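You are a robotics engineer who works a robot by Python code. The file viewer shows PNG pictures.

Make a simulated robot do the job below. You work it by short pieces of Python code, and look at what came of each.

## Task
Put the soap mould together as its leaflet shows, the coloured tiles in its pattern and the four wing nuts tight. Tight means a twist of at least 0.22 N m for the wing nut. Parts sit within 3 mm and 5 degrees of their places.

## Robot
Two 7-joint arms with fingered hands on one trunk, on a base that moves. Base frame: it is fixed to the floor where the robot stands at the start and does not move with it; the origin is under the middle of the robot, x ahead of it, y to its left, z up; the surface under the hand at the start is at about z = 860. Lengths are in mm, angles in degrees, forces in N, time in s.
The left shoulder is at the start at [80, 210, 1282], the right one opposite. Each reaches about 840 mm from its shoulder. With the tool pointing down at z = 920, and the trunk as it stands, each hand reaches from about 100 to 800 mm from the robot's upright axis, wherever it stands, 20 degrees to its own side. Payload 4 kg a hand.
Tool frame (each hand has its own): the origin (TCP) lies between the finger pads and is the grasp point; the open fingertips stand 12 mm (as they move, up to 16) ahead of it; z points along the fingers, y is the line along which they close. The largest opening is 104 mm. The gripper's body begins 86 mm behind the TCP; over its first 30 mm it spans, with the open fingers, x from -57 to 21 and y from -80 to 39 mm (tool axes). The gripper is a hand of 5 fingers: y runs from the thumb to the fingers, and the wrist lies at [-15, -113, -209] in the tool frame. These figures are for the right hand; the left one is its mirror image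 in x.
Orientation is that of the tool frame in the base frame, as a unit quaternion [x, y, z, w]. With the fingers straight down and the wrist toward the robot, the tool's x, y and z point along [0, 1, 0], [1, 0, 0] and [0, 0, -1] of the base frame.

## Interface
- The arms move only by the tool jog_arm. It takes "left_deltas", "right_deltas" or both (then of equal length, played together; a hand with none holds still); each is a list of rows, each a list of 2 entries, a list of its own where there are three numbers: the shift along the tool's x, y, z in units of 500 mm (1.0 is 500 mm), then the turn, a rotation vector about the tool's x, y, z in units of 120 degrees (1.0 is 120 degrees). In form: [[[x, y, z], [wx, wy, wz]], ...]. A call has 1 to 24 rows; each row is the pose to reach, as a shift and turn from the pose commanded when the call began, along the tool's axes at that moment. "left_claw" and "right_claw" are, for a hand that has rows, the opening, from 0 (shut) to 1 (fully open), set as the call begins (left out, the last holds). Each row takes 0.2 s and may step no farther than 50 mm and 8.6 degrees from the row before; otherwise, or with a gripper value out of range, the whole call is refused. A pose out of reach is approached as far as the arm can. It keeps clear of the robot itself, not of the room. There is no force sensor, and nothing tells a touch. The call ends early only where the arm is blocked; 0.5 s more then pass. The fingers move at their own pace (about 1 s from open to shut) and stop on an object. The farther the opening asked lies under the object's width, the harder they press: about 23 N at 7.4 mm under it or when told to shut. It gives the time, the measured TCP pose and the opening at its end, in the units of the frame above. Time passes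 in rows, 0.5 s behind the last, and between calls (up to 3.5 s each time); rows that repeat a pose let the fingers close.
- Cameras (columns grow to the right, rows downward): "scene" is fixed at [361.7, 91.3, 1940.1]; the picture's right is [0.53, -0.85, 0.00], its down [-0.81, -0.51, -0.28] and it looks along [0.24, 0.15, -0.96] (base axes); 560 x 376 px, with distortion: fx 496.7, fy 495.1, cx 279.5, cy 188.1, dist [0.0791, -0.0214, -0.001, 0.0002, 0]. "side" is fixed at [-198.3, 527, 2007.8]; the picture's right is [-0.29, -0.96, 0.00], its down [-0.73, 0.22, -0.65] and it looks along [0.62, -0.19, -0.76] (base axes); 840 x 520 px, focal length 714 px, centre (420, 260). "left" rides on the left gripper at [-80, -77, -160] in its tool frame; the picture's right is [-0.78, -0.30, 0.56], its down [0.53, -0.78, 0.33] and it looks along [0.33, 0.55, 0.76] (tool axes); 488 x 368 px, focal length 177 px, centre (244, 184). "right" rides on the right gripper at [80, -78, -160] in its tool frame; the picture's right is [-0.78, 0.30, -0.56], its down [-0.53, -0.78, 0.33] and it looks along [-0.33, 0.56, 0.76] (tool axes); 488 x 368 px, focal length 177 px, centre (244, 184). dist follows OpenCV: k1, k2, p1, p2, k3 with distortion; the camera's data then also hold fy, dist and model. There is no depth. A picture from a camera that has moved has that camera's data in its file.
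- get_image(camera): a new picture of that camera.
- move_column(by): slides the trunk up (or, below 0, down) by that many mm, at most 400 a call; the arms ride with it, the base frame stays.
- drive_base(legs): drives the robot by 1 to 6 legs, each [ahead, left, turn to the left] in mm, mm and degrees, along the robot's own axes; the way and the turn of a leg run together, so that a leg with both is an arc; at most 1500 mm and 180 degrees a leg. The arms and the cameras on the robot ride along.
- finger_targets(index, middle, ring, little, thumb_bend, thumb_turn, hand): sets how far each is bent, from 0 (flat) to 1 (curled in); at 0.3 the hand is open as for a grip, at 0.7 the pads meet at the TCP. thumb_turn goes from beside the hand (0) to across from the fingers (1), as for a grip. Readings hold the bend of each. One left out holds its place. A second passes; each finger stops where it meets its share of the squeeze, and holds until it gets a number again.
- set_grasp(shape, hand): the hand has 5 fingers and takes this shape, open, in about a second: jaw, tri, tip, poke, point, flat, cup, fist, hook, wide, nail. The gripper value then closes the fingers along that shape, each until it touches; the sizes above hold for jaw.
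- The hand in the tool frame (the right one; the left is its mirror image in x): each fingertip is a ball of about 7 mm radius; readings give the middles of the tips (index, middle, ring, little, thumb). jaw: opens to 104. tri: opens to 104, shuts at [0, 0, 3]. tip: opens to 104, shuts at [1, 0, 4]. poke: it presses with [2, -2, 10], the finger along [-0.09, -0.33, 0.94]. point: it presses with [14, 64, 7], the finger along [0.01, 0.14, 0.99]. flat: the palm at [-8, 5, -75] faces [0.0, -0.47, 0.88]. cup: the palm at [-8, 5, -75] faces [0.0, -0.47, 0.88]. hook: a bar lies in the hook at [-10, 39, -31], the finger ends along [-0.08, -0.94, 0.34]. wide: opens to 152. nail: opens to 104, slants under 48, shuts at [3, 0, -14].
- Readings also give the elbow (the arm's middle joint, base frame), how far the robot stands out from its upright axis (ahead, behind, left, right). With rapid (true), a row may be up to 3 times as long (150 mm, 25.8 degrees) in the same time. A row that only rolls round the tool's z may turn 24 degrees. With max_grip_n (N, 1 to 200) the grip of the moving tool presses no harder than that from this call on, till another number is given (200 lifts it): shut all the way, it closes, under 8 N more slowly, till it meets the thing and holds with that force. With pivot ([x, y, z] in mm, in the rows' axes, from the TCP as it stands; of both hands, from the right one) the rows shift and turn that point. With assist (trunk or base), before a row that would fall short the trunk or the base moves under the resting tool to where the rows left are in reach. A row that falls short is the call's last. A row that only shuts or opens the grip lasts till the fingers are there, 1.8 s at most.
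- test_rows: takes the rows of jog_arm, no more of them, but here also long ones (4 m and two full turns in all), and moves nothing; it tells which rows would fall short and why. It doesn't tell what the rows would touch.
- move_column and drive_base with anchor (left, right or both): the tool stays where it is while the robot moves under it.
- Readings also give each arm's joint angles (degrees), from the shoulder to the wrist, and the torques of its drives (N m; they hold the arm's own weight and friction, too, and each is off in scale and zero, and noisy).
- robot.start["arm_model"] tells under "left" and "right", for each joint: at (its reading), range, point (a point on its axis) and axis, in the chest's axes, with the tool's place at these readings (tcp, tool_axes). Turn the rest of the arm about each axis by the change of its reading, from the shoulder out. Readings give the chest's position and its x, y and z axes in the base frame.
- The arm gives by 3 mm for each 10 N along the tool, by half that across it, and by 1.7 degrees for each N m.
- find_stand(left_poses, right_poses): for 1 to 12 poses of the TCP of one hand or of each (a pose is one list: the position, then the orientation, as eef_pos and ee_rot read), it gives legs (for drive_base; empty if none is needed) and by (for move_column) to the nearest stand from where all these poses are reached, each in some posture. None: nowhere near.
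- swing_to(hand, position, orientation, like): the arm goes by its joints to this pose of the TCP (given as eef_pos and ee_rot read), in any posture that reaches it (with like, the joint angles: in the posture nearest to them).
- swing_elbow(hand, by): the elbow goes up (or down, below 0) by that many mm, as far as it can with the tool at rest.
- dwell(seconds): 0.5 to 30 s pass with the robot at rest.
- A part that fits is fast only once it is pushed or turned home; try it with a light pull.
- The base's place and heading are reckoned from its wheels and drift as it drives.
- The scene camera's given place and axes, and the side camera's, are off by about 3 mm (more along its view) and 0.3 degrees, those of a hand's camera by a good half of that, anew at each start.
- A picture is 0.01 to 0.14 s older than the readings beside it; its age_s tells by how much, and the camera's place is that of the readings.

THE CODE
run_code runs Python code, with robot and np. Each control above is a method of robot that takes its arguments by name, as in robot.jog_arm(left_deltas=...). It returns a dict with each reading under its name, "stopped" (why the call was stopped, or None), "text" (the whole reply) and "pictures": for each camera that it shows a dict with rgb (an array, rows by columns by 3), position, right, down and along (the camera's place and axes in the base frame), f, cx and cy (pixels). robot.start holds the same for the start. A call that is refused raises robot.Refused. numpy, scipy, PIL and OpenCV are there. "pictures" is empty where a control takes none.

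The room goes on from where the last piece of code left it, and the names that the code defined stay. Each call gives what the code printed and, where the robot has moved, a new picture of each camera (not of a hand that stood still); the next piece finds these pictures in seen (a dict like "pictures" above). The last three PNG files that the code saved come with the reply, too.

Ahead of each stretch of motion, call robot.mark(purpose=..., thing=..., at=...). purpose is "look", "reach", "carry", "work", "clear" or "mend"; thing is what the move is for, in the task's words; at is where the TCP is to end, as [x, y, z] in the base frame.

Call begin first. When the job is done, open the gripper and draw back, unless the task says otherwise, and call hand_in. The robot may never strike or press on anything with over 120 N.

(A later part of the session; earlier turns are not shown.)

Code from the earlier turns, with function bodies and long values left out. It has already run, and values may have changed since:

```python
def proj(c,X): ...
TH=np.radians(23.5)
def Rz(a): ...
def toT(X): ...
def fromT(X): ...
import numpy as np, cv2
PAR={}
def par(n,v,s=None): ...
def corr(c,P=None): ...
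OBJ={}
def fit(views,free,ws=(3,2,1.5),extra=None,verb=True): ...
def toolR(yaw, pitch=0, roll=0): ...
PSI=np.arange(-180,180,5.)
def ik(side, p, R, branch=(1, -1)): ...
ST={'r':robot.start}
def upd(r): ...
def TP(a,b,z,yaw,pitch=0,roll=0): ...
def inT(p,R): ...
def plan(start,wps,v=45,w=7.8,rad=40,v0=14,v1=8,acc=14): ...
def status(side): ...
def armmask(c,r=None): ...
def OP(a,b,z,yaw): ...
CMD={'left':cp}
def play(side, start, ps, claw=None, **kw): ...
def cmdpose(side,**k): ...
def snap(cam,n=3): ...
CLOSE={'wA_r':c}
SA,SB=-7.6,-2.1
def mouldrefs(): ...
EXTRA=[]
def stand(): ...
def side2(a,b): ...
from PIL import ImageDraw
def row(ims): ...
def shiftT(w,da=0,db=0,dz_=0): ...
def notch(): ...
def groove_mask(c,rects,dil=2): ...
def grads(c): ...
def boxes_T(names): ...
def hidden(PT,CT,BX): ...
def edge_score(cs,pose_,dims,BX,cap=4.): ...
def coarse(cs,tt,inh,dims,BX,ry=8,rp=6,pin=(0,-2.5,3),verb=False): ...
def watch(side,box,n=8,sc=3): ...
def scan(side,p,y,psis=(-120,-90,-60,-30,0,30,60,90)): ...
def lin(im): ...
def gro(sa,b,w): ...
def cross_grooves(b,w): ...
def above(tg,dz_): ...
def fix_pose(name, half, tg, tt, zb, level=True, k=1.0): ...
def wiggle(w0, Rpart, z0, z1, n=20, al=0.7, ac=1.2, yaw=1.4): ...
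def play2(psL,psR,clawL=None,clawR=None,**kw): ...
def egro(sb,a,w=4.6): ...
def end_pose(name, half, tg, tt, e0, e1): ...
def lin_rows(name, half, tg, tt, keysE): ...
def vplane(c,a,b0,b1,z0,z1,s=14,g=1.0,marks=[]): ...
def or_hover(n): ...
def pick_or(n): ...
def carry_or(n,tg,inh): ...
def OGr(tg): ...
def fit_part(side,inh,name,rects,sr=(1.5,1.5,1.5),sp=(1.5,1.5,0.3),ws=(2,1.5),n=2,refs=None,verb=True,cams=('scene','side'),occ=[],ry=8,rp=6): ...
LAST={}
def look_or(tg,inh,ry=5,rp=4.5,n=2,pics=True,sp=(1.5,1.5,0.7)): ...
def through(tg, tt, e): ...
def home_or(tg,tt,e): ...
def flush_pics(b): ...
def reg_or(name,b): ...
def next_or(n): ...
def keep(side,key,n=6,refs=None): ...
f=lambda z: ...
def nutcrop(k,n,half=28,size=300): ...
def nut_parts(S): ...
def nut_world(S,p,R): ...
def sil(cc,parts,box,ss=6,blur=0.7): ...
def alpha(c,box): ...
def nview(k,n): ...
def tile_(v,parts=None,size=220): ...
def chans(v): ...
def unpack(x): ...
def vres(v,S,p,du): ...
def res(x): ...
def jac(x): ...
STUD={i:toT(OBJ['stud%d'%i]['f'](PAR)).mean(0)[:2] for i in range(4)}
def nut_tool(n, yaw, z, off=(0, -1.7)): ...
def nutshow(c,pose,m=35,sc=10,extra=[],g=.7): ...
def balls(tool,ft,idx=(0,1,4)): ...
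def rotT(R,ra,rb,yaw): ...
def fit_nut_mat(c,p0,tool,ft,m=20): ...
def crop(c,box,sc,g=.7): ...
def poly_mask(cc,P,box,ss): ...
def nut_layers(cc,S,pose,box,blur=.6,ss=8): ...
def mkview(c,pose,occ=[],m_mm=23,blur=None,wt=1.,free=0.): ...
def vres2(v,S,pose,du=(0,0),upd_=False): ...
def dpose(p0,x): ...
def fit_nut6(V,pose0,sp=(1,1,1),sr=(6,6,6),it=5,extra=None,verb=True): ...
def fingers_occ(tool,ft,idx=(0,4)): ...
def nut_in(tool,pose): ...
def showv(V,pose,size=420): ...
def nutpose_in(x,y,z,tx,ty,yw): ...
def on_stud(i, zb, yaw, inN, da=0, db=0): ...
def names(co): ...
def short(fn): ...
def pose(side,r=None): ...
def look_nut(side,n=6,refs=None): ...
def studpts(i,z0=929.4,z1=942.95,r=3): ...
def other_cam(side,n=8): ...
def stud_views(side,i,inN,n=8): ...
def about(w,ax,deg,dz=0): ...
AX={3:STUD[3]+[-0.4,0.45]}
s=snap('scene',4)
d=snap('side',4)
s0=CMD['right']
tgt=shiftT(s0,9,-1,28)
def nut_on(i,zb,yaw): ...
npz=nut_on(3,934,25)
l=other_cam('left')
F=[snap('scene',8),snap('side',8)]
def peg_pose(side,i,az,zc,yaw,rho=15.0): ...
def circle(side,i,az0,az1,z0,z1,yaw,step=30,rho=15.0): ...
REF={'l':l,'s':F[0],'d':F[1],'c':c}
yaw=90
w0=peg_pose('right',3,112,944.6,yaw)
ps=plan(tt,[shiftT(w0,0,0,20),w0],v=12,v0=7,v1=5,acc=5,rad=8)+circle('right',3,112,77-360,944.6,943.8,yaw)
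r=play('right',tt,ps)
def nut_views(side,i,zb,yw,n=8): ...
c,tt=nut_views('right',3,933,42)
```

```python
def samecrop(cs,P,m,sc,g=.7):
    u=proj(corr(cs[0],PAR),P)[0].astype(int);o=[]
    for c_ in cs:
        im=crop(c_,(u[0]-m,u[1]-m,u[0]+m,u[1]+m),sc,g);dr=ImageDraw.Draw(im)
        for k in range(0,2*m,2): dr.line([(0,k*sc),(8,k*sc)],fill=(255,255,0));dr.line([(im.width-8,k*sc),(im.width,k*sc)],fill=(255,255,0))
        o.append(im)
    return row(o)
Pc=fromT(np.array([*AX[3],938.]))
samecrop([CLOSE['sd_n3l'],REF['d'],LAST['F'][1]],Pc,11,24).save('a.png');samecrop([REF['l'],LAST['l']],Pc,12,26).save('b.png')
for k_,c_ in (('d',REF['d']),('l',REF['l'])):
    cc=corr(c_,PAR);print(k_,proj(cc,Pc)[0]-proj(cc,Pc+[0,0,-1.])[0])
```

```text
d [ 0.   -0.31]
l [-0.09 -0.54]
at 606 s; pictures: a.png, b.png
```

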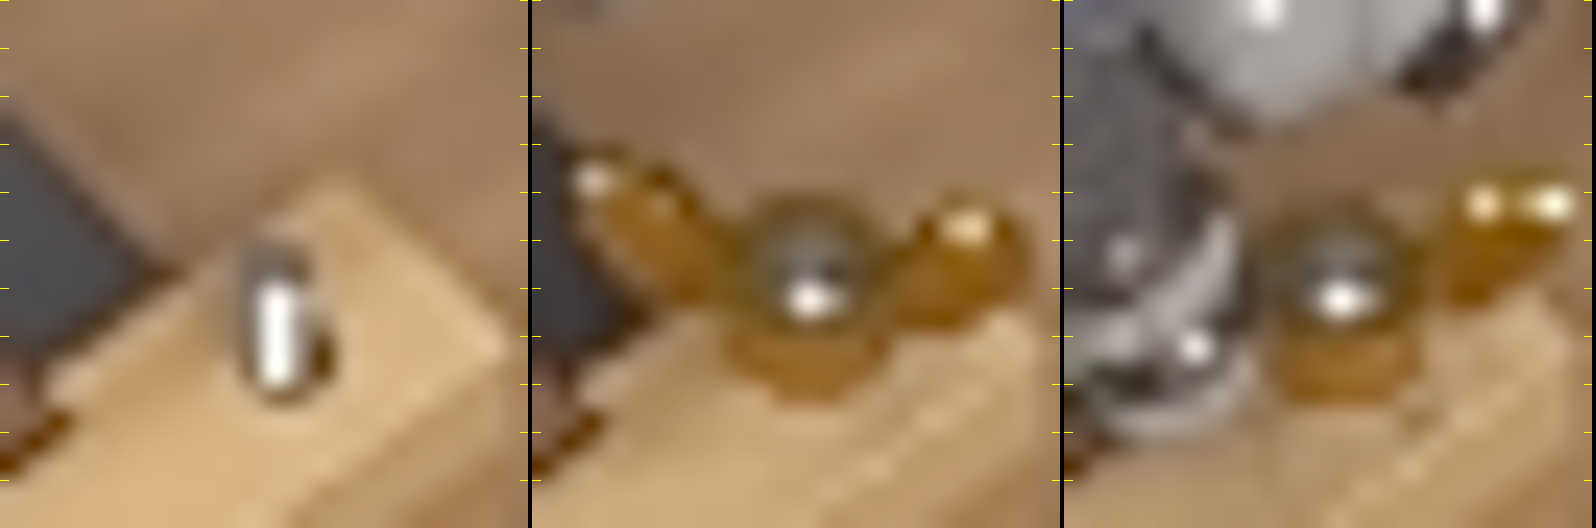

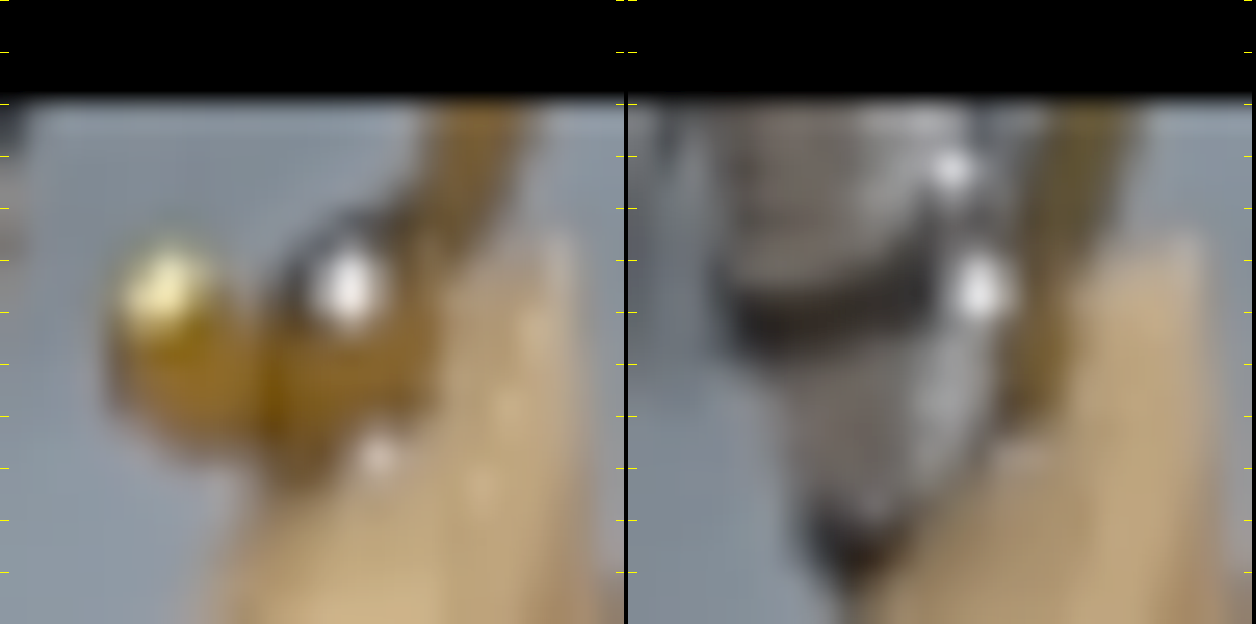

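```python
TIP={'right':np.array([1.7,1.3,4.0])}
def peg_pose(side,i,az,zc,yaw,rho=12.8):
    R=TP(0,0,0,yaw)[1]
    return (fromT(np.array([AX[i][0]+rho*np.cos(np.radians(az)),AX[i][1]+rho*np.sin(np.radians(az)),zc]))-R@TIP[side],R)
def circle(side,i,az0,az1,z0,z1,yaw,step=30,rho=12.8):
    n=int(np.ceil(abs(az1-az0)/step-1e-6));return [peg_pose(side,i,az0+(az1-az0)*k/n,z0+(z1-z0)*k/n,yaw,rho) for k in range(1,n+1)]
t0_=shiftT(CMD['right'],0.0,1.7,0.9);t0_=(t0_[0],tt[1])   # unloaded true pose of the commanded one
ps=circle('right',3,77,77-700,944.3,942.5,90,step=29.2);print(len(ps))
robot.mark(purpose='work',thing='wing nut',at=[float(x) for x in ps[-1][0]])
r=play('right',t0_,ps);status('right');print(r['right_joint torques'],r['right_fingertips'][0])
c,tt=nut_views('right',3,931.3,70)
tp_=toT(tt[0]+tt[1]@np.array(r['right_fingertips'][0]));dv=tp_[:2]-AX[3];print('tip rho,az,z',np.hypot(*dv),np.degrees(np.arctan2(dv[1],dv[0])),tp_[2])
samecrop([REF['d'],LAST['F'][1]],Pc,11,24).save('c.png')
```

```text
24
t=611.0 right T [ -96.47 -142.33  946.8    90.4    -0.41   -0.27] w 0.0 q [34.6, 47.7, -74.3, 92.5, 67.9, -72.7, -34.5] elbowT [-225. -508. 1077.] stopped None
[-1.47, 5.4, 1.53, 2.77, 0.06, 2.16, -0.12] [3.9, -8.6, -1.2]
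true [ -98.78 -139.72  947.24   90.29   -0.36    0.51] cmd [ -95.77 -138.42  945.6    90.12   -0.32    0.07]
tip rho,az,z 6.722443035734993 -178.12867487542508 948.3867405010926
at 611 s; pictures: scene, right, side, a.png, b.png, c.png
```

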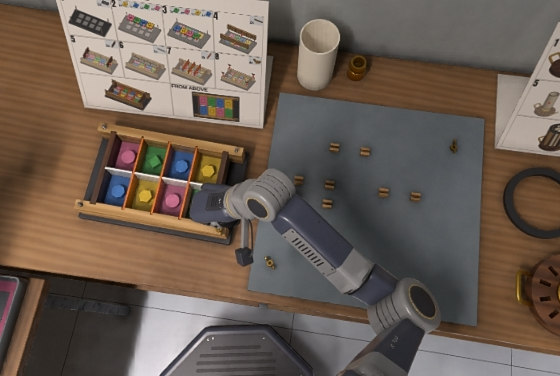

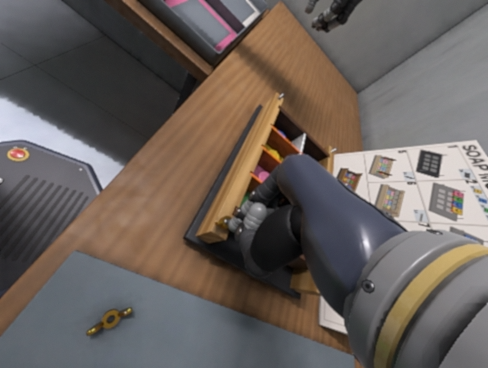

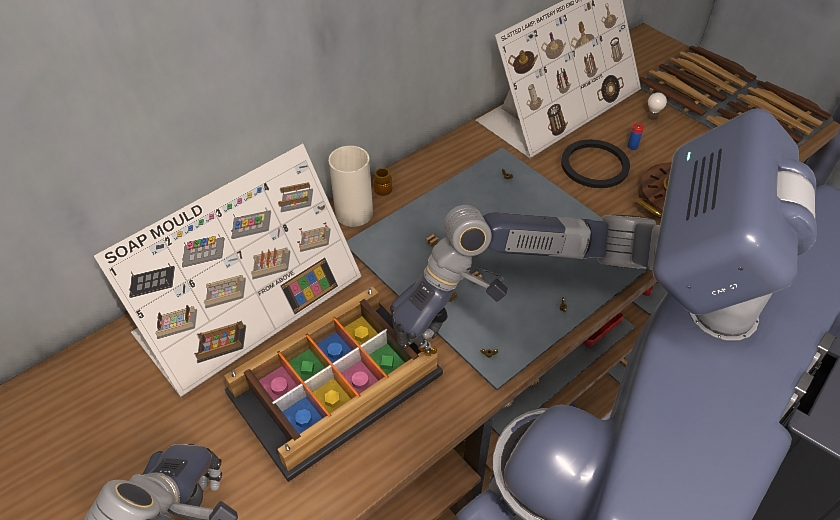

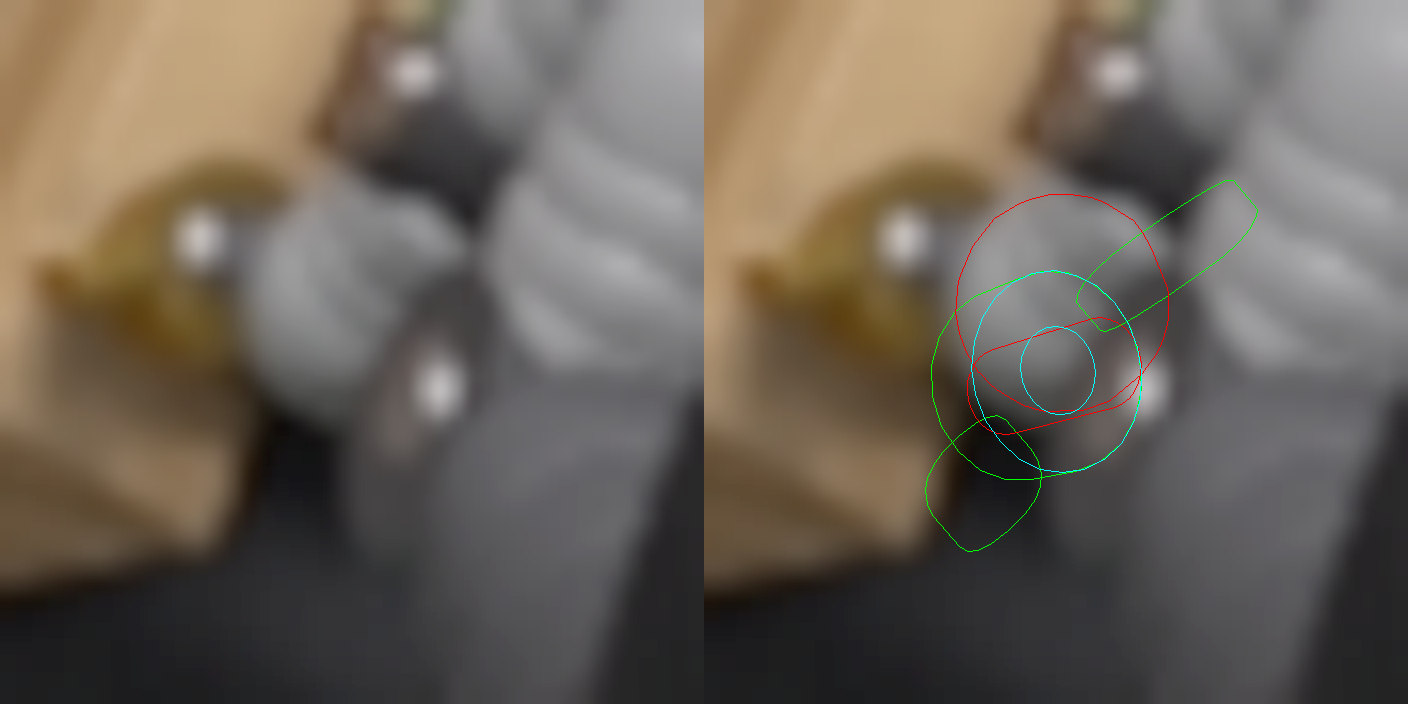

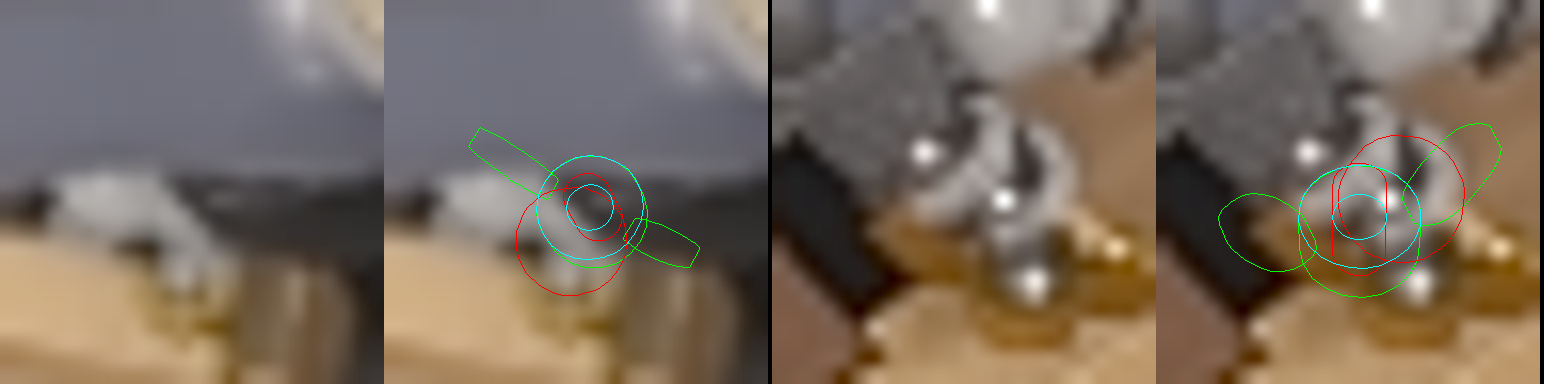

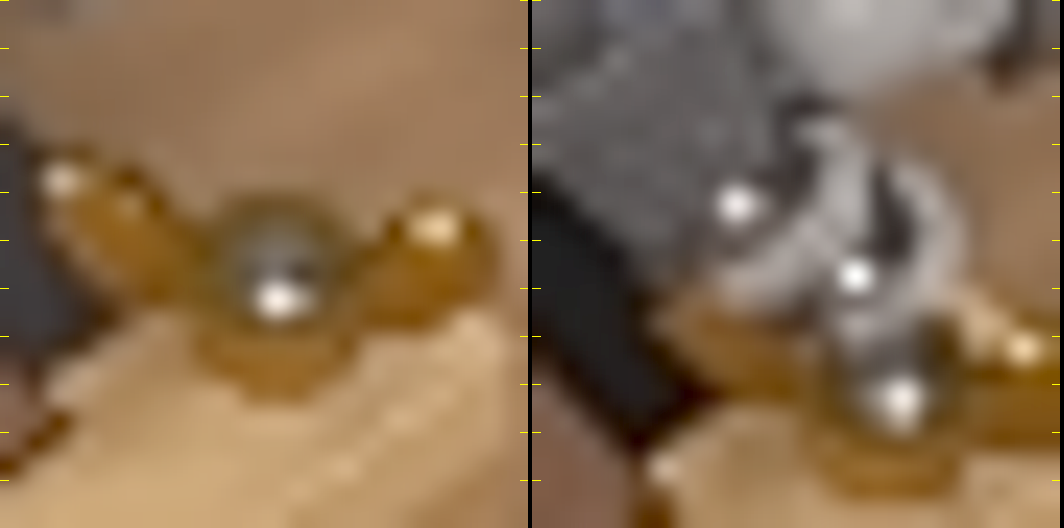

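```python
s0=CMD['right'];tgt=shiftT(s0,10,-4,30)
robot.mark(purpose='mend',thing='wing nut',at=[float(x) for x in tgt[0]])
r=play('right',s0,[shiftT(s0,0,-3,5),shiftT(s0,0,-5,13),shiftT(s0,5,-5,24),tgt]);status('right');print(r['right_joint torques'],r['right_fingertips'][0])
print(mouldrefs(),EXTRA)
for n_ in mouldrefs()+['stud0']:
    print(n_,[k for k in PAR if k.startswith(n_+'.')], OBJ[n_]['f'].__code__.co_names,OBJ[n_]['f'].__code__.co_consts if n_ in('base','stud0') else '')
s=snap('scene',8);d=snap('side',8)
side2(crop(CLOSE['sc_n3l'],(60,105,270,255),4,.8),crop(s,(60,105,270,255),4,.8)).save('a.png');side2(crop(CLOSE['sd_n3l'],(210,275,460,490),3,.8),crop(d,(210,275,460,490),3,.8)).save('b.png')
```

```text
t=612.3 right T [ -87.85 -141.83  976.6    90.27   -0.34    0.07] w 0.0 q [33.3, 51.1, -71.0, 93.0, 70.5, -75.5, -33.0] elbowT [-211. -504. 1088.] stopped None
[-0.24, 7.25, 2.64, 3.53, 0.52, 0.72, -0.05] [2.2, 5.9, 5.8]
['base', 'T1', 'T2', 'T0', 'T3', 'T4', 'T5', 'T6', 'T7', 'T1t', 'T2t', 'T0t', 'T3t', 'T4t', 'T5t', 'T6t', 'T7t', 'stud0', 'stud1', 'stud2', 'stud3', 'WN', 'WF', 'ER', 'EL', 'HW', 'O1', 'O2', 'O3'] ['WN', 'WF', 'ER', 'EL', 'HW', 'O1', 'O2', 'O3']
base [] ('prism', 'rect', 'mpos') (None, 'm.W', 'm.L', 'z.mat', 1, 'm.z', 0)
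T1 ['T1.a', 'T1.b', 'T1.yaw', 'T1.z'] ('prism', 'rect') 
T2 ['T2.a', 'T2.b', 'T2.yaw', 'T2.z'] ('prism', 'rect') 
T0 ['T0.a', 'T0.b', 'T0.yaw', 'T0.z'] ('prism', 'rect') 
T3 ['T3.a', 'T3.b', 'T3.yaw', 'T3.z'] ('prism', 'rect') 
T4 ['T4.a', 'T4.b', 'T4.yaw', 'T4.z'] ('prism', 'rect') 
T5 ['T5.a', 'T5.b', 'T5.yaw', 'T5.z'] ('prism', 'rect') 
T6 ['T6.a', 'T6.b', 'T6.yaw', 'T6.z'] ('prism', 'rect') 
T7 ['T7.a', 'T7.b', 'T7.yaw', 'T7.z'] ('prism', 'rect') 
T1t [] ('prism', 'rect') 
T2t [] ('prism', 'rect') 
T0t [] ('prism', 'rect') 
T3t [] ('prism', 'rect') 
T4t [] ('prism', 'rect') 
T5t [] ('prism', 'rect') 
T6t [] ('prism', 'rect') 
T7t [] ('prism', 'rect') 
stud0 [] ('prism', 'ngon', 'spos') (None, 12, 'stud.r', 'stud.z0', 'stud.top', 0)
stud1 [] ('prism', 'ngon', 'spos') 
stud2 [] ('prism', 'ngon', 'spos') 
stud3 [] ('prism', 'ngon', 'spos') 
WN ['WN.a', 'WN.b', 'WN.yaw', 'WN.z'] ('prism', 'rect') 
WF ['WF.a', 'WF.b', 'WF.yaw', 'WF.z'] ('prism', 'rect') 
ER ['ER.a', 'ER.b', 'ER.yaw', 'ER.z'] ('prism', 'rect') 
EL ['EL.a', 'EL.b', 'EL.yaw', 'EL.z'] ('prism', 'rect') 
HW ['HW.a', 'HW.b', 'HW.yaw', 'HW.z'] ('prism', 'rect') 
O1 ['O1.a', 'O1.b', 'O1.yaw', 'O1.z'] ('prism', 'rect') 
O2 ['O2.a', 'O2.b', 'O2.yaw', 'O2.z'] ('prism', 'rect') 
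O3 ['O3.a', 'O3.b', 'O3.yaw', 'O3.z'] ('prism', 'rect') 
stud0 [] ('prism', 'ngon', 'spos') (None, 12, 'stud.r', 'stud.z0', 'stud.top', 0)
at 612 s; pictures: scene, right, side, a.png, b.png
```

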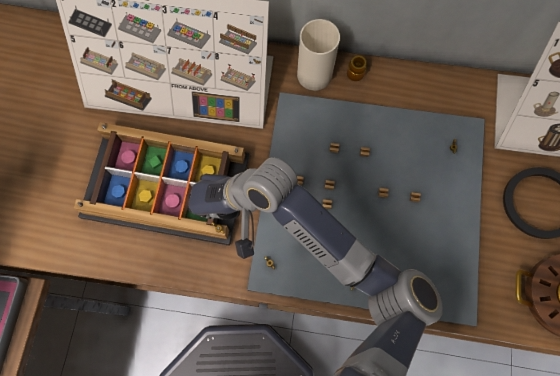

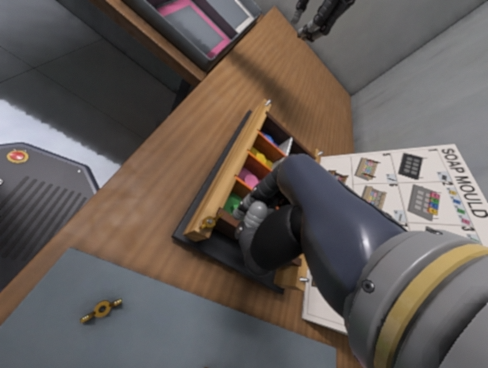

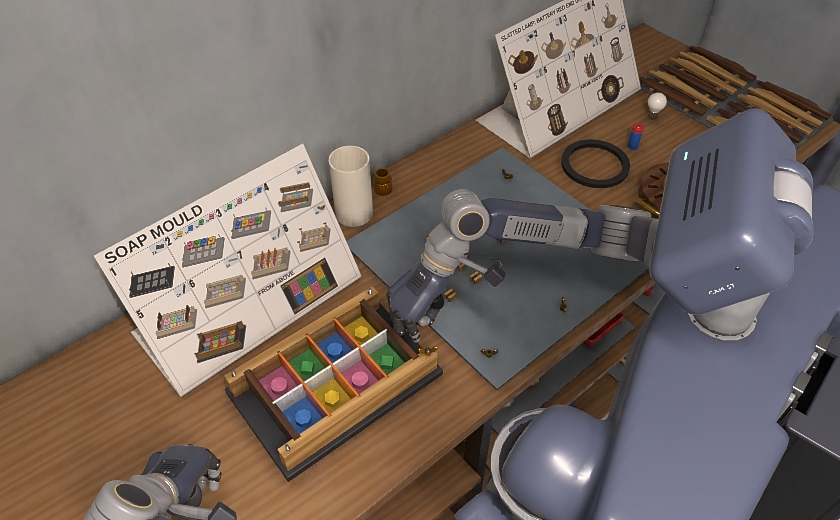

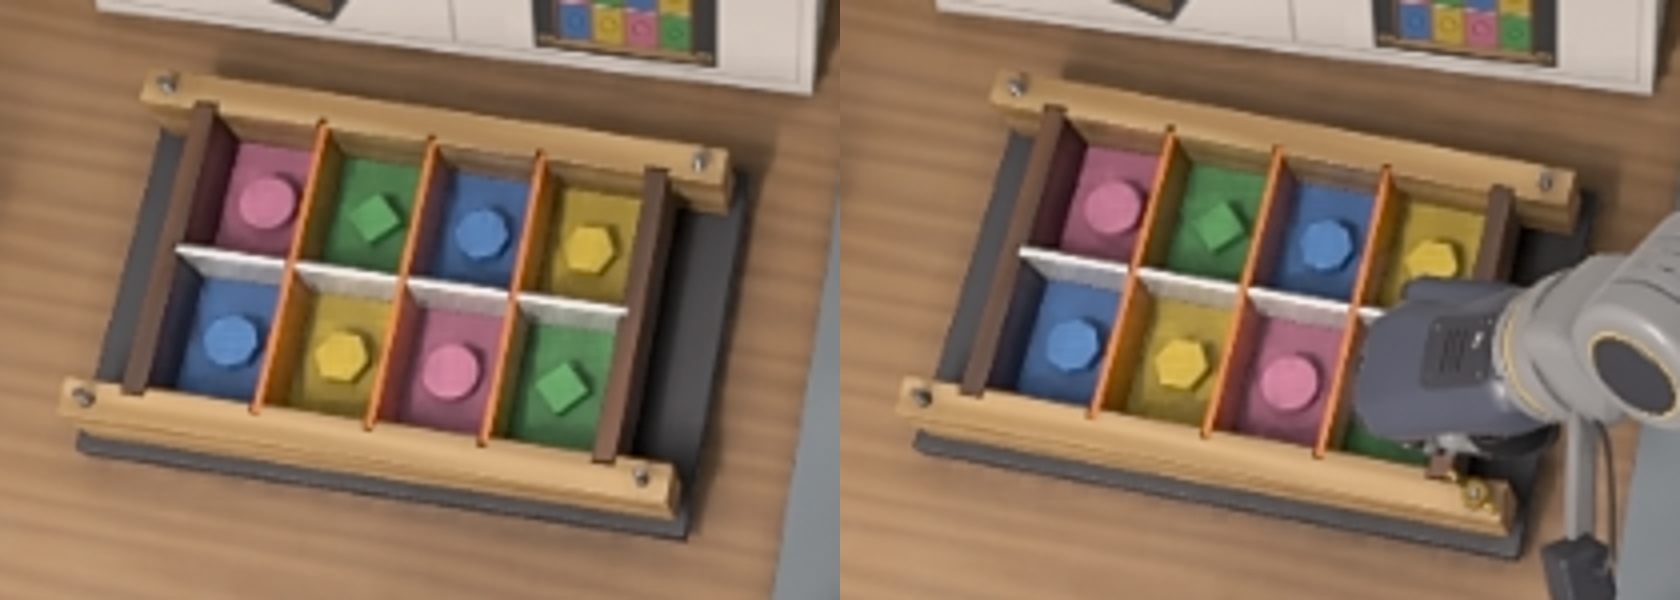

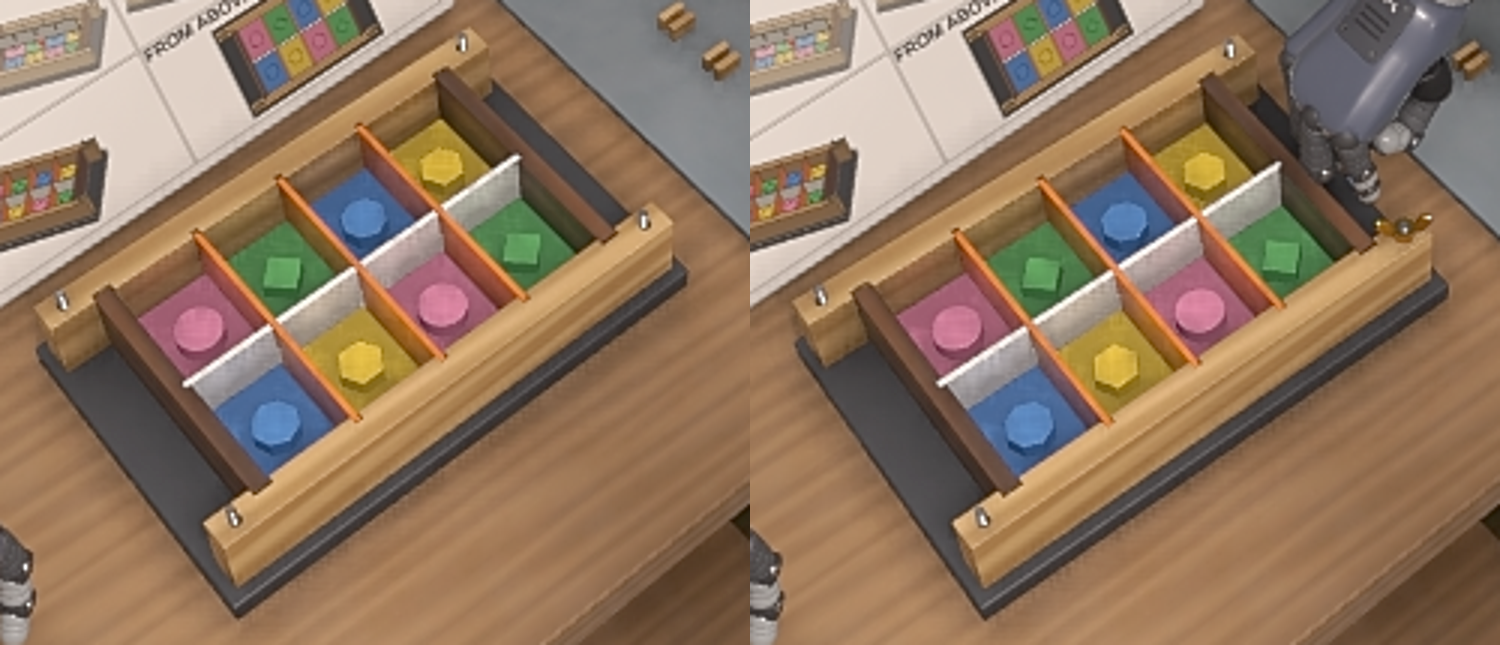

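```python
MC=fromT(np.array([SA,SB,0.]))
def Mmove(V,P): return (V-MC)@Rz(np.radians(P['M.yaw'])).T+MC+Rz(TH)@np.array([P['M.a'],P['M.b'],0.])
par('M.a',-4.8,5);par('M.b',-1.8,5);par('M.yaw',-1.9,3)
if 'OBJ0' not in globals():
    OBJ0={n_:OBJ[n_]['f'] for n_ in mouldrefs()};STUD0={i:STUD[i].copy() for i in STUD}
for n_ in OBJ0: OBJ[n_]['f']=(lambda f0:(lambda P:Mmove(f0(P),P)))(OBJ0[n_])
def fit_mould(n=6,verb=True):
    s=snap('scene',n);d=snap('side',n);armmask(s);armmask(d);refs=mouldrefs();old=[PAR[k] for k in('M.a','M.b','M.yaw')]
    for k in('M.a','M.b','M.yaw'): par(k,PAR[k],5)
    sd,GS=fit([(s,refs,refs),(d,refs,refs)],['M.a','M.b','M.yaw'],ws=(3,2,1.5),verb=False)
    for i in STUD: STUD[i]=toT(Mmove(fromT(np.array([[*STUD0[i],930.]])),PAR))[0,:2];AX[i]=STUD[i]+AXO.get(i,np.zeros(2))
    if verb: print('mould',np.round([PAR[k] for k in('M.a','M.b','M.yaw')],2),'change',np.round(np.array([PAR[k] for k in('M.a','M.b','M.yaw')])-old,2))
    return s,d
AXO={3:np.array([-0.3,0.2])}
s,d=fit_mould();s,d=fit_mould();print(STUD)
# the same fit on the pictures from before the shift, for the bias
keep_=[PAR[k] for k in('M.a','M.b','M.yaw')]
for k in('M.a','M.b','M.yaw'): par(k,0,5)
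refs=mouldrefs();fit([(CLOSE['sc_n3l'],refs,refs),(CLOSE['sd_n3l'],refs,refs)],['M.a','M.b','M.yaw'],ws=(3,2,1.5));BIAS=np.array([PAR[k] for k in('M.a','M.b','M.yaw')]);print('bias',BIAS)
for k,v_ in zip(('M.a','M.b','M.yaw'),keep_): par(k,v_,5)
c,tt=nut_views('right',3,932.5,42)
```

```text
mould [-5.41 -2.31 -1.93] change [-0.61 -0.51 -0.03]
mould [-5.41 -2.31 -1.93] change [-0.  0. -0.]
{0: array([ 80.04, 138.32]), 1: array([  69.63, -153.84]), 2: array([-95.49, 144.57]), 3: array([-105.9 , -147.59])}
median px 0.091 n 1337 [('scene', 593), ('side', 744)]
bias [-0.22 -0.15  0.05]
true [ -88.62 -140.87  977.52   89.99   -0.17    0.  ] cmd [ -85.77 -142.42  975.6    90.12   -0.32    0.07]
at 612 s; pictures: a.png, b.png, c.png
```

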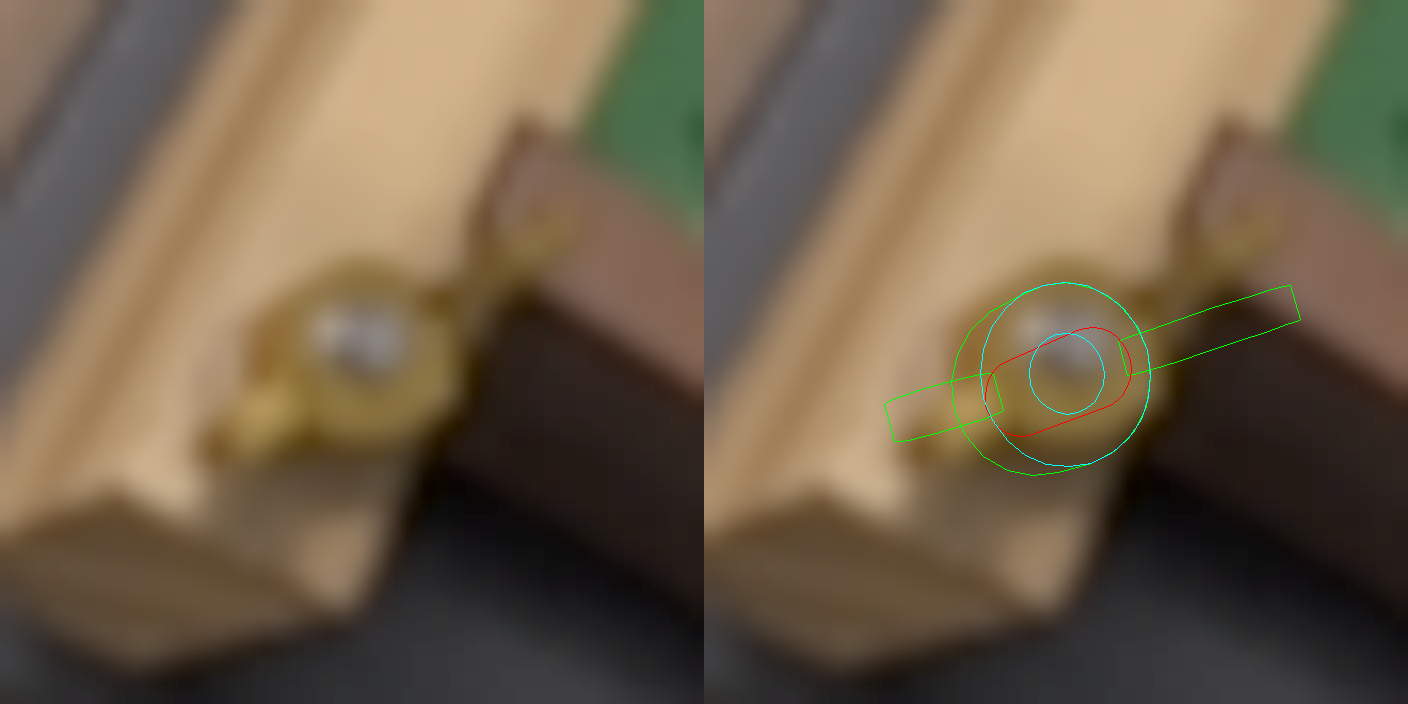

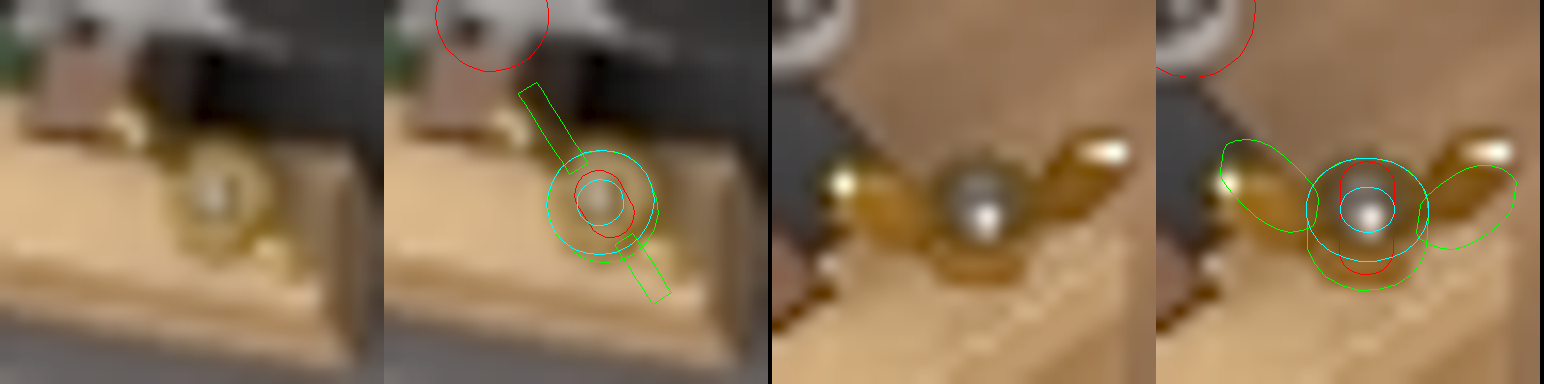

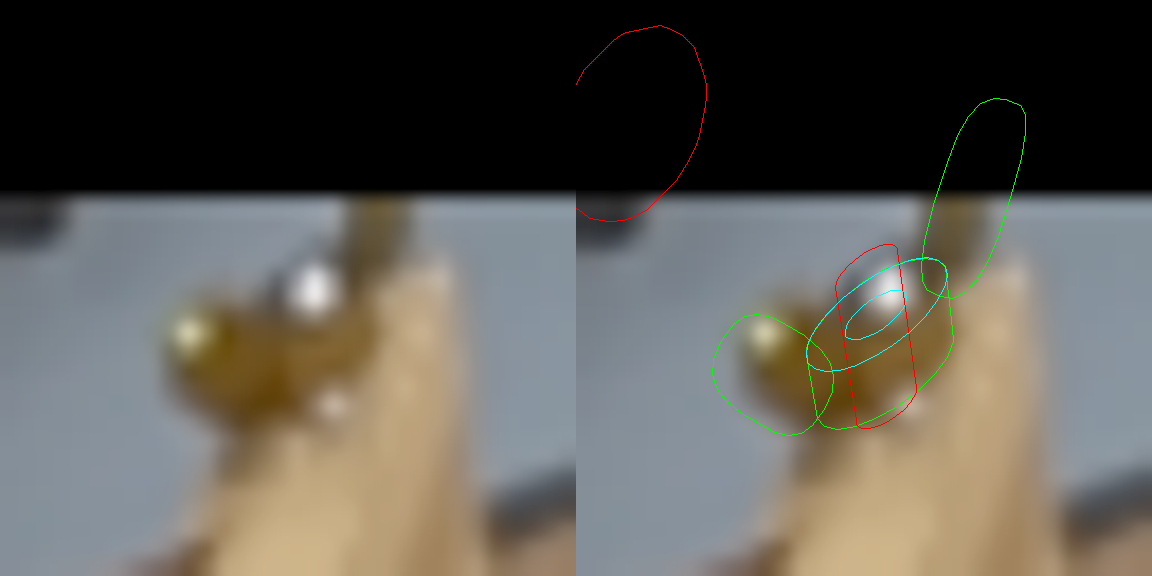

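```python
def yaw_map(side,st,zs,xy,z=946,ys=np.arange(-200,201,10)):
    a,b,h_=st;pp=(np.array([*xy,z],float)-[a,b,zs])@Rz(np.radians(h_));M=[];Q=[]
    for y in ys:
        o_=ik(side,pp,toolR(y-h_,0))
        if o_ is None: M.append(np.full(len(PSI),-99.));Q.append(np.zeros((len(PSI),7)))
        else: M.append(o_[2]);Q.append(o_[0])
    return ys,np.array(M),np.array(Q)
def best_range(side,st,zs,xy,span=210,psi=(-20,100)):
    ys,M,Q=yaw_map(side,st,zs,xy);n=span//10;best=(-99,0,0)
    for j in np.nonzero((PSI>=psi[0])&(PSI<=psi[1]))[0]:
        jump=np.abs(np.diff(Q[:,j],axis=0)).max(1)>45
        for k in range(len(ys)-n):
            if jump[k:k+n].any(): continue
            m_=M[k:k+n+1,j].min()
            if m_>best[0]: best=(round(m_),int(PSI[j]),int(ys[k]))
    return best
st=stand()
for dzs in (0,60,120,180):
    print(dzs,[(sd_,i,best_range(sd_,st,1281.5+dzs,STUD[i])) for sd_,i in (('right',3),('right',1),('left',2),('left',0))])
for st2 in ((-530,-130,10),(-530,-100,20),(-530,-60,10),(-530,-198,25)):
  for dzs in (0,90,180):
    print(st2,dzs,[(i,best_range('right',st2,1281.5+dzs,STUD[i])) for i in (3,1)])
```

```text
0 [('right', 3, (18, 100, -30)), ('right', 1, (-99, 0, 0)), ('left', 2, (17, 100, -120)), ('left', 0, (-99, 0, 0))]
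60 [('right', 3, (23, 100, -30)), ('right', 1, (-99, 0, 0)), ('left', 2, (23, 100, -120)), ('left', 0, (-99, 0, 0))]
120 [('right', 3, (24, 90, -30)), ('right', 1, (-99, 0, 0)), ('left', 2, (25, 90, -120)), ('left', 0, (-99, 0, 0))]
180 [('right', 3, (23, 85, -50)), ('right', 1, (-99, 0, 0)), ('left', 2, (24, 80, -100)), ('left', 0, (-99, 0, 0))]
(-530, -130, 10) 0 [(3, (19, 100, -30)), (1, (12, 100, -90))]
(-530, -130, 10) 90 [(3, (22, 90, -30)), (1, (-99, 0, 0))]
(-530, -130, 10) 180 [(3, (22, 70, -30)), (1, (-99, 0, 0))]
(-530, -100, 20) 0 [(3, (20, 100, -20)), (1, (16, 100, -70))]
(-530, -100, 20) 90 [(3, (16, 75, -30)), (1, (20, 100, -90))]
(-530, -100, 20) 180 [(3, (11, 65, -10)), (1, (0, -20, -100))]
(-530, -60, 10) 0 [(3, (21, 100, -30)), (1, (16, 100, -80))]
(-530, -60, 10) 90 [(3, (19, 85, -30)), (1, (20, 100, -100))]
(-530, -60, 10) 180 [(3, (18, 50, -50)), (1, (-99, 0, 0))]
(-530, -198, 25) 0 [(3, (20, 100, -10)), (1, (17, 100, -60))]
(-530, -198, 25) 90 [(3, (19, 85, -20)), (1, (20, 100, -80))]
(-530, -198, 25) 180 [(3, (20, 55, -30)), (1, (-99, 0, 0))]
at 612 s; pictures: none, as the robot has not moved
```

```python
for dzs in (0,80):
    ys,M,Q=yaw_map('right',st,1281.5+dzs,STUD[3],ys=np.array([-45,-35,-25,-10,20,60,100,140,160,170,180]))
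    print(ys)
    for ps_ in (45,60,75,90,100): j=np.argmin(abs(PSI-ps_));print(dzs,ps_,M[:,j].round().astype(int),Q[2,j].round(),Q[-2,j].round())
m,q,E=scan('right',inT(*CMD['right'])[:3],90);j=np.argmin(np.abs(q-np.array(ST['r']['right_joint angles'])).sum(1));print('psi now',PSI[j],[(int(p_),round(E[np.argmin(abs(PSI-p_))][2]+1281.5)) for p_ in (45,60,75,90,100)])
# leaflet corners from the side camera, bottom ones on the table
cs=corr(snap('side',2),PAR)
def ray(cc,u): 
    v=cc['along']+cc['right']*(u[0]-cc['cx'])/cc['f']+cc['down']*(u[1]-cc['cy'])/cc['f'];return cc['position'],v
for u in ((183,394),(362,283)):
    o_,v=ray(cs,u);print('foot',toT(o_+v*(868.5-o_[2])/v[2]).round())
    bb=toT(o_+v*(868.5-o_[2])/v[2])[1];o_,v=ray(cs,(94,259) if u[0]<200 else (303,144));t_=(bb-toT(o_)[1])/(Rz(TH).T@v)[1];print('top',toT(o_+v*t_).round())
```

```text
[-45 -35 -25 -10  20  60 100 140 160 170 180]
0 45 [-10  -6  -1   8  28  41  37  17   7   2  -2] [   5.   44.  -74.   97.    5. -116.   99.] [   4.   57.  -55.   58.   78. -113. -111.]
0 60 [-6 -3  2 10 31 41 47 25 14  9  5] [   8.   55.  -86.   97.   20. -113.  111.] [   8.   63.  -70.   58.   92. -106. -110.]
0 75 [-1  3  7 14 36 41 53 34 22 16 12] [   8.   66.  -96.   97.   34. -108.  121.] [  10.   70.  -84.   58.  104.  -99. -111.]
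0 90 [ 7 10 14 21 37 38 43 42 29 23 18] [   5.   77. -105.   97.   46. -101.  130.] [  10.   77.  -97.   58.  117.  -92. -114.]
0 100 [13 16 20 26 32 33 37 36 33 27 22] [   3.   84. -112.   97.   54.  -95.  135.] [   9.   82. -106.   58.  126.  -88. -116.]
[-45 -35 -25 -10  20  60 100 140 160 170 180]
80 45 [ 2  6 11 20 42 50 46 24 14 10  6] [   9.   38.  -82.   88.    1. -104.  103.] [   2.   52.  -56.   48.   72. -105. -120.]
80 60 [ 5  8 13 21 42 45 55 32 21 16 12] [   9.   48.  -94.   88.   15. -102.  114.] [   5.   57.  -72.   48.   86.  -99. -119.]
80 75 [ 9 12 16 24 35 38 47 39 27 22 17] [   7.   58. -103.   88.   27.  -99.  124.] [   6.   63.  -86.   48.  100.  -93. -120.]
80 90 [16 19 22 29 28 30 37 44 34 28 23] [   4.   68. -112.   88.   39.  -93.  133.] [   6.   69. -100.   48.  114.  -87. -121.]
80 100 [21 24 27 26 23 25 30 36 37 32 26] [   1.   75. -119.   88.   46.  -88.  138.] [   5.   73. -109.   48.  123.  -83. -123.]
psi now 50.0 [(45, 1075), (60, 1121), (75, 1175), (90, 1233), (100, 1272)]
foot [145. 219. 868.]
top [ 407.  219. 1010.]
foot [ 138. -183.  868.]
top [ 291. -183. 1137.]
at 612 s; pictures: none, as the robot has not moved
```

```python
AXO[3]=np.array([-0.3,0.2]);AX[3]=STUD[3]+AXO[3]
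PEG={'right':np.array([0.7,-1.0,2.5])}   # middle between the two tips, tool frame
def span_pose(side,i,yaw,zb):
    R=TP(0,0,0,yaw)[1];return (fromT(np.array([*AX[i],zb+11.2]))-R@PEG[side],R)
w=span_pose('right',3,112,933.3)
robot.mark(purpose='reach',thing='wing nut',at=[float(x) for x in w[0]])
r=upd(robot.set_grasp(shape='tip',hand='right'))
r=upd(robot.swing_elbow(hand='right',by=140));status('right')
c,tt=look_nut('right')
wh=shiftT(w,0,0,17)
r=play('right',tt,plan(tt,[wh],v=8,v0=5,v1=4,acc=4)+[wh],14.6/104,max_grip_n=200);status('right');print(r['right_fingertips'],r['right_joint torques'])
c,tt=look_nut('right',8);ex=[studpts(3)]+balls(tt,r['right_fingertips'],(0,4))
nutshow(c,nut_on(3,933.3,59),m=25,sc=14,extra=ex).save('a.png')
```

```text
t=614.6 right T [ -86.9  -142.9   975.5    90.27   -0.36   -0.04] w 93.2 q [35.7, 79.7, -100.1, 93.1, 96.7, -47.0, -29.4] elbowT [-158. -545. 1230.] stopped None
true [ -88.44 -141.6   976.5    89.91   -0.16    0.02] cmd [ -85.77 -142.42  975.6    90.12   -0.32    0.07]
t=618.6 right T [-104.17 -146.51  962.8   112.15    0.      0.  ] w 19.9 q [32.7, 76.2, -97.2, 86.3, 107.4, -58.8, -57.9] elbowT [-154. -529. 1210.] stopped None
[[1.5, 13.5, 3.9], [-8.1, -4.2, -46.3], [-25.5, -7.0, -55.8], [-36.1, -7.7, -61.5], [-0.1, -19.4, 3.1]] [-0.59, 8.52, 3.78, 1.15, 0.71, 0.47, -0.03]
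true [-105.47 -146.07  964.96  111.98    0.23    0.01] cmd [-103.26 -147.02  963.1   112.21   -0.16    0.05]
at 619 s; pictures: scene, right, side, a.png
```

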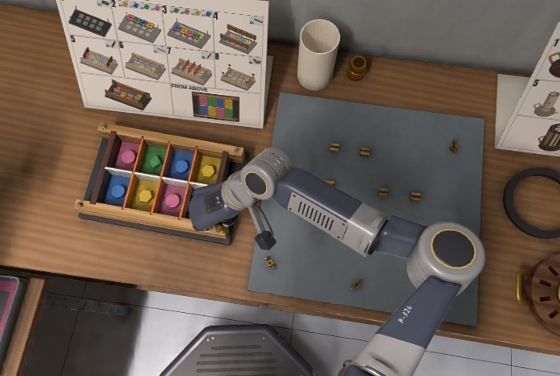

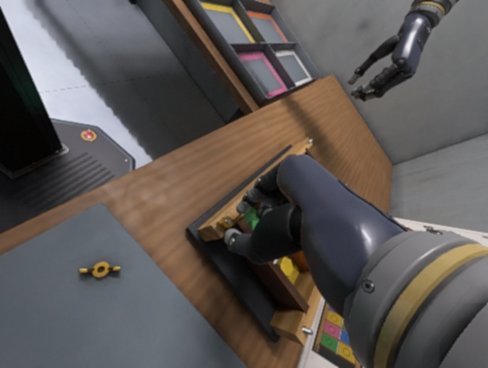

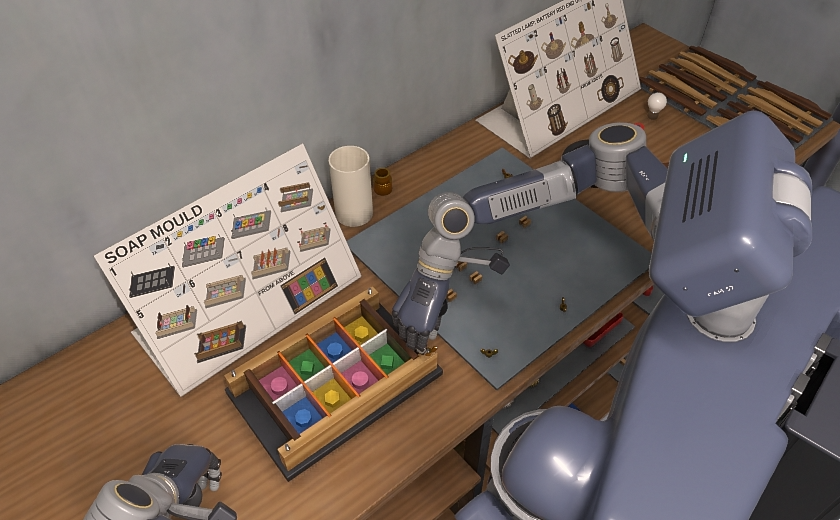

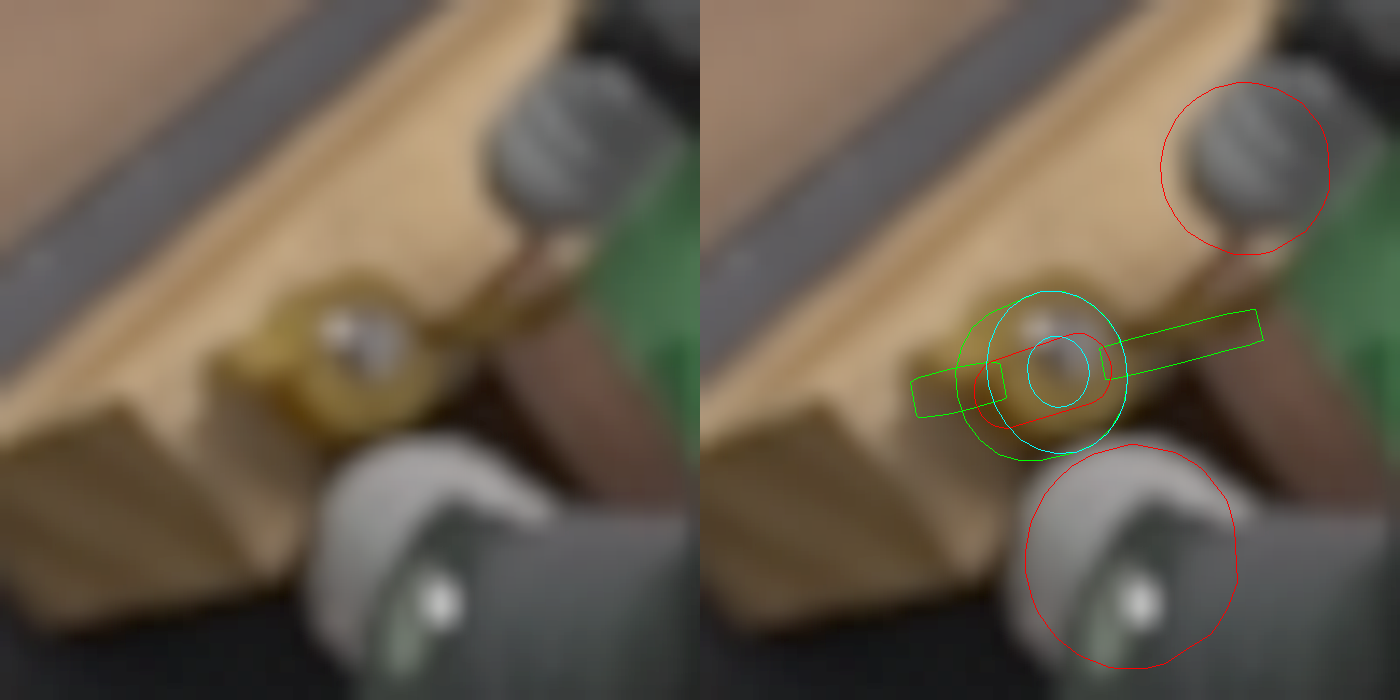

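```python
AXC={3:np.array([-106.2,-147.0])};DZ={'right':1.3}
PEG['right']=np.array([0.7,-2.3,3.3])
def span_cmd(side,i,yaw,zb):
    R=TP(0,0,0,yaw)[1];return (fromT(np.array([*AXC[i],zb+11.2-DZ[side]]))-R@PEG[side],R)
w=span_cmd('right',3,112,933.3);s0=CMD['right']
r=play('right',s0,[shiftT(w,0,0,z) for z in (14,9,5,2,0)],11/104);status('right');print(r['right_fingertips'],r['right_joint torques'])
def span_look(side,i,zb,yw,n=6,pic=True):
    c,tt=look_nut(side,n);ft=ST['r'][side+'_fingertips'];ex=[studpts(i)]+balls(tt,ft,(0,4));LAST['c']=c
    print('tips z',[round(float((tt[0]+tt[1]@np.array(ft[k]))[2]),1) for k in(0,4)],'apart',round(ft[0][1]-ft[4][1],1),'mid',np.round((np.array(ft[0])+ft[4])/2,1))
    if pic: nutshow(c,nut_on(i,zb,yw),m=25,sc=14,extra=ex,g=.6).save('a.png')
    return c,tt
AX[3]=STUD[3]+[-1.4,1.4]
c,tt=span_look('right',3,933.3,59)
```

```text
t=619.9 right T [-105.6  -145.02  949.2   112.15   -0.     -0.11] w 12.4 q [32.4, 74.3, -98.3, 85.6, 105.9, -57.6, -58.3] elbowT [-157. -526. 1201.] stopped None
[[2.0, 12.1, 4.3], [-8.1, -4.2, -46.3], [-24.7, -7.2, -55.0], [-36.1, -7.7, -61.5], [-0.3, -13.5, 3.2]] [-1.16, 7.98, 2.9, 1.26, 0.61, 0.41, -0.06]
true [-108.23 -143.82  949.52  111.87    0.25   -0.15] cmd [-106.41 -144.61  946.5   112.      0.      0.  ]
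tips z [945.2, 946.4] apart 25.6 mid [ 0.8 -0.7  3.8]
at 620 s; pictures: scene, right, side, a.png
```

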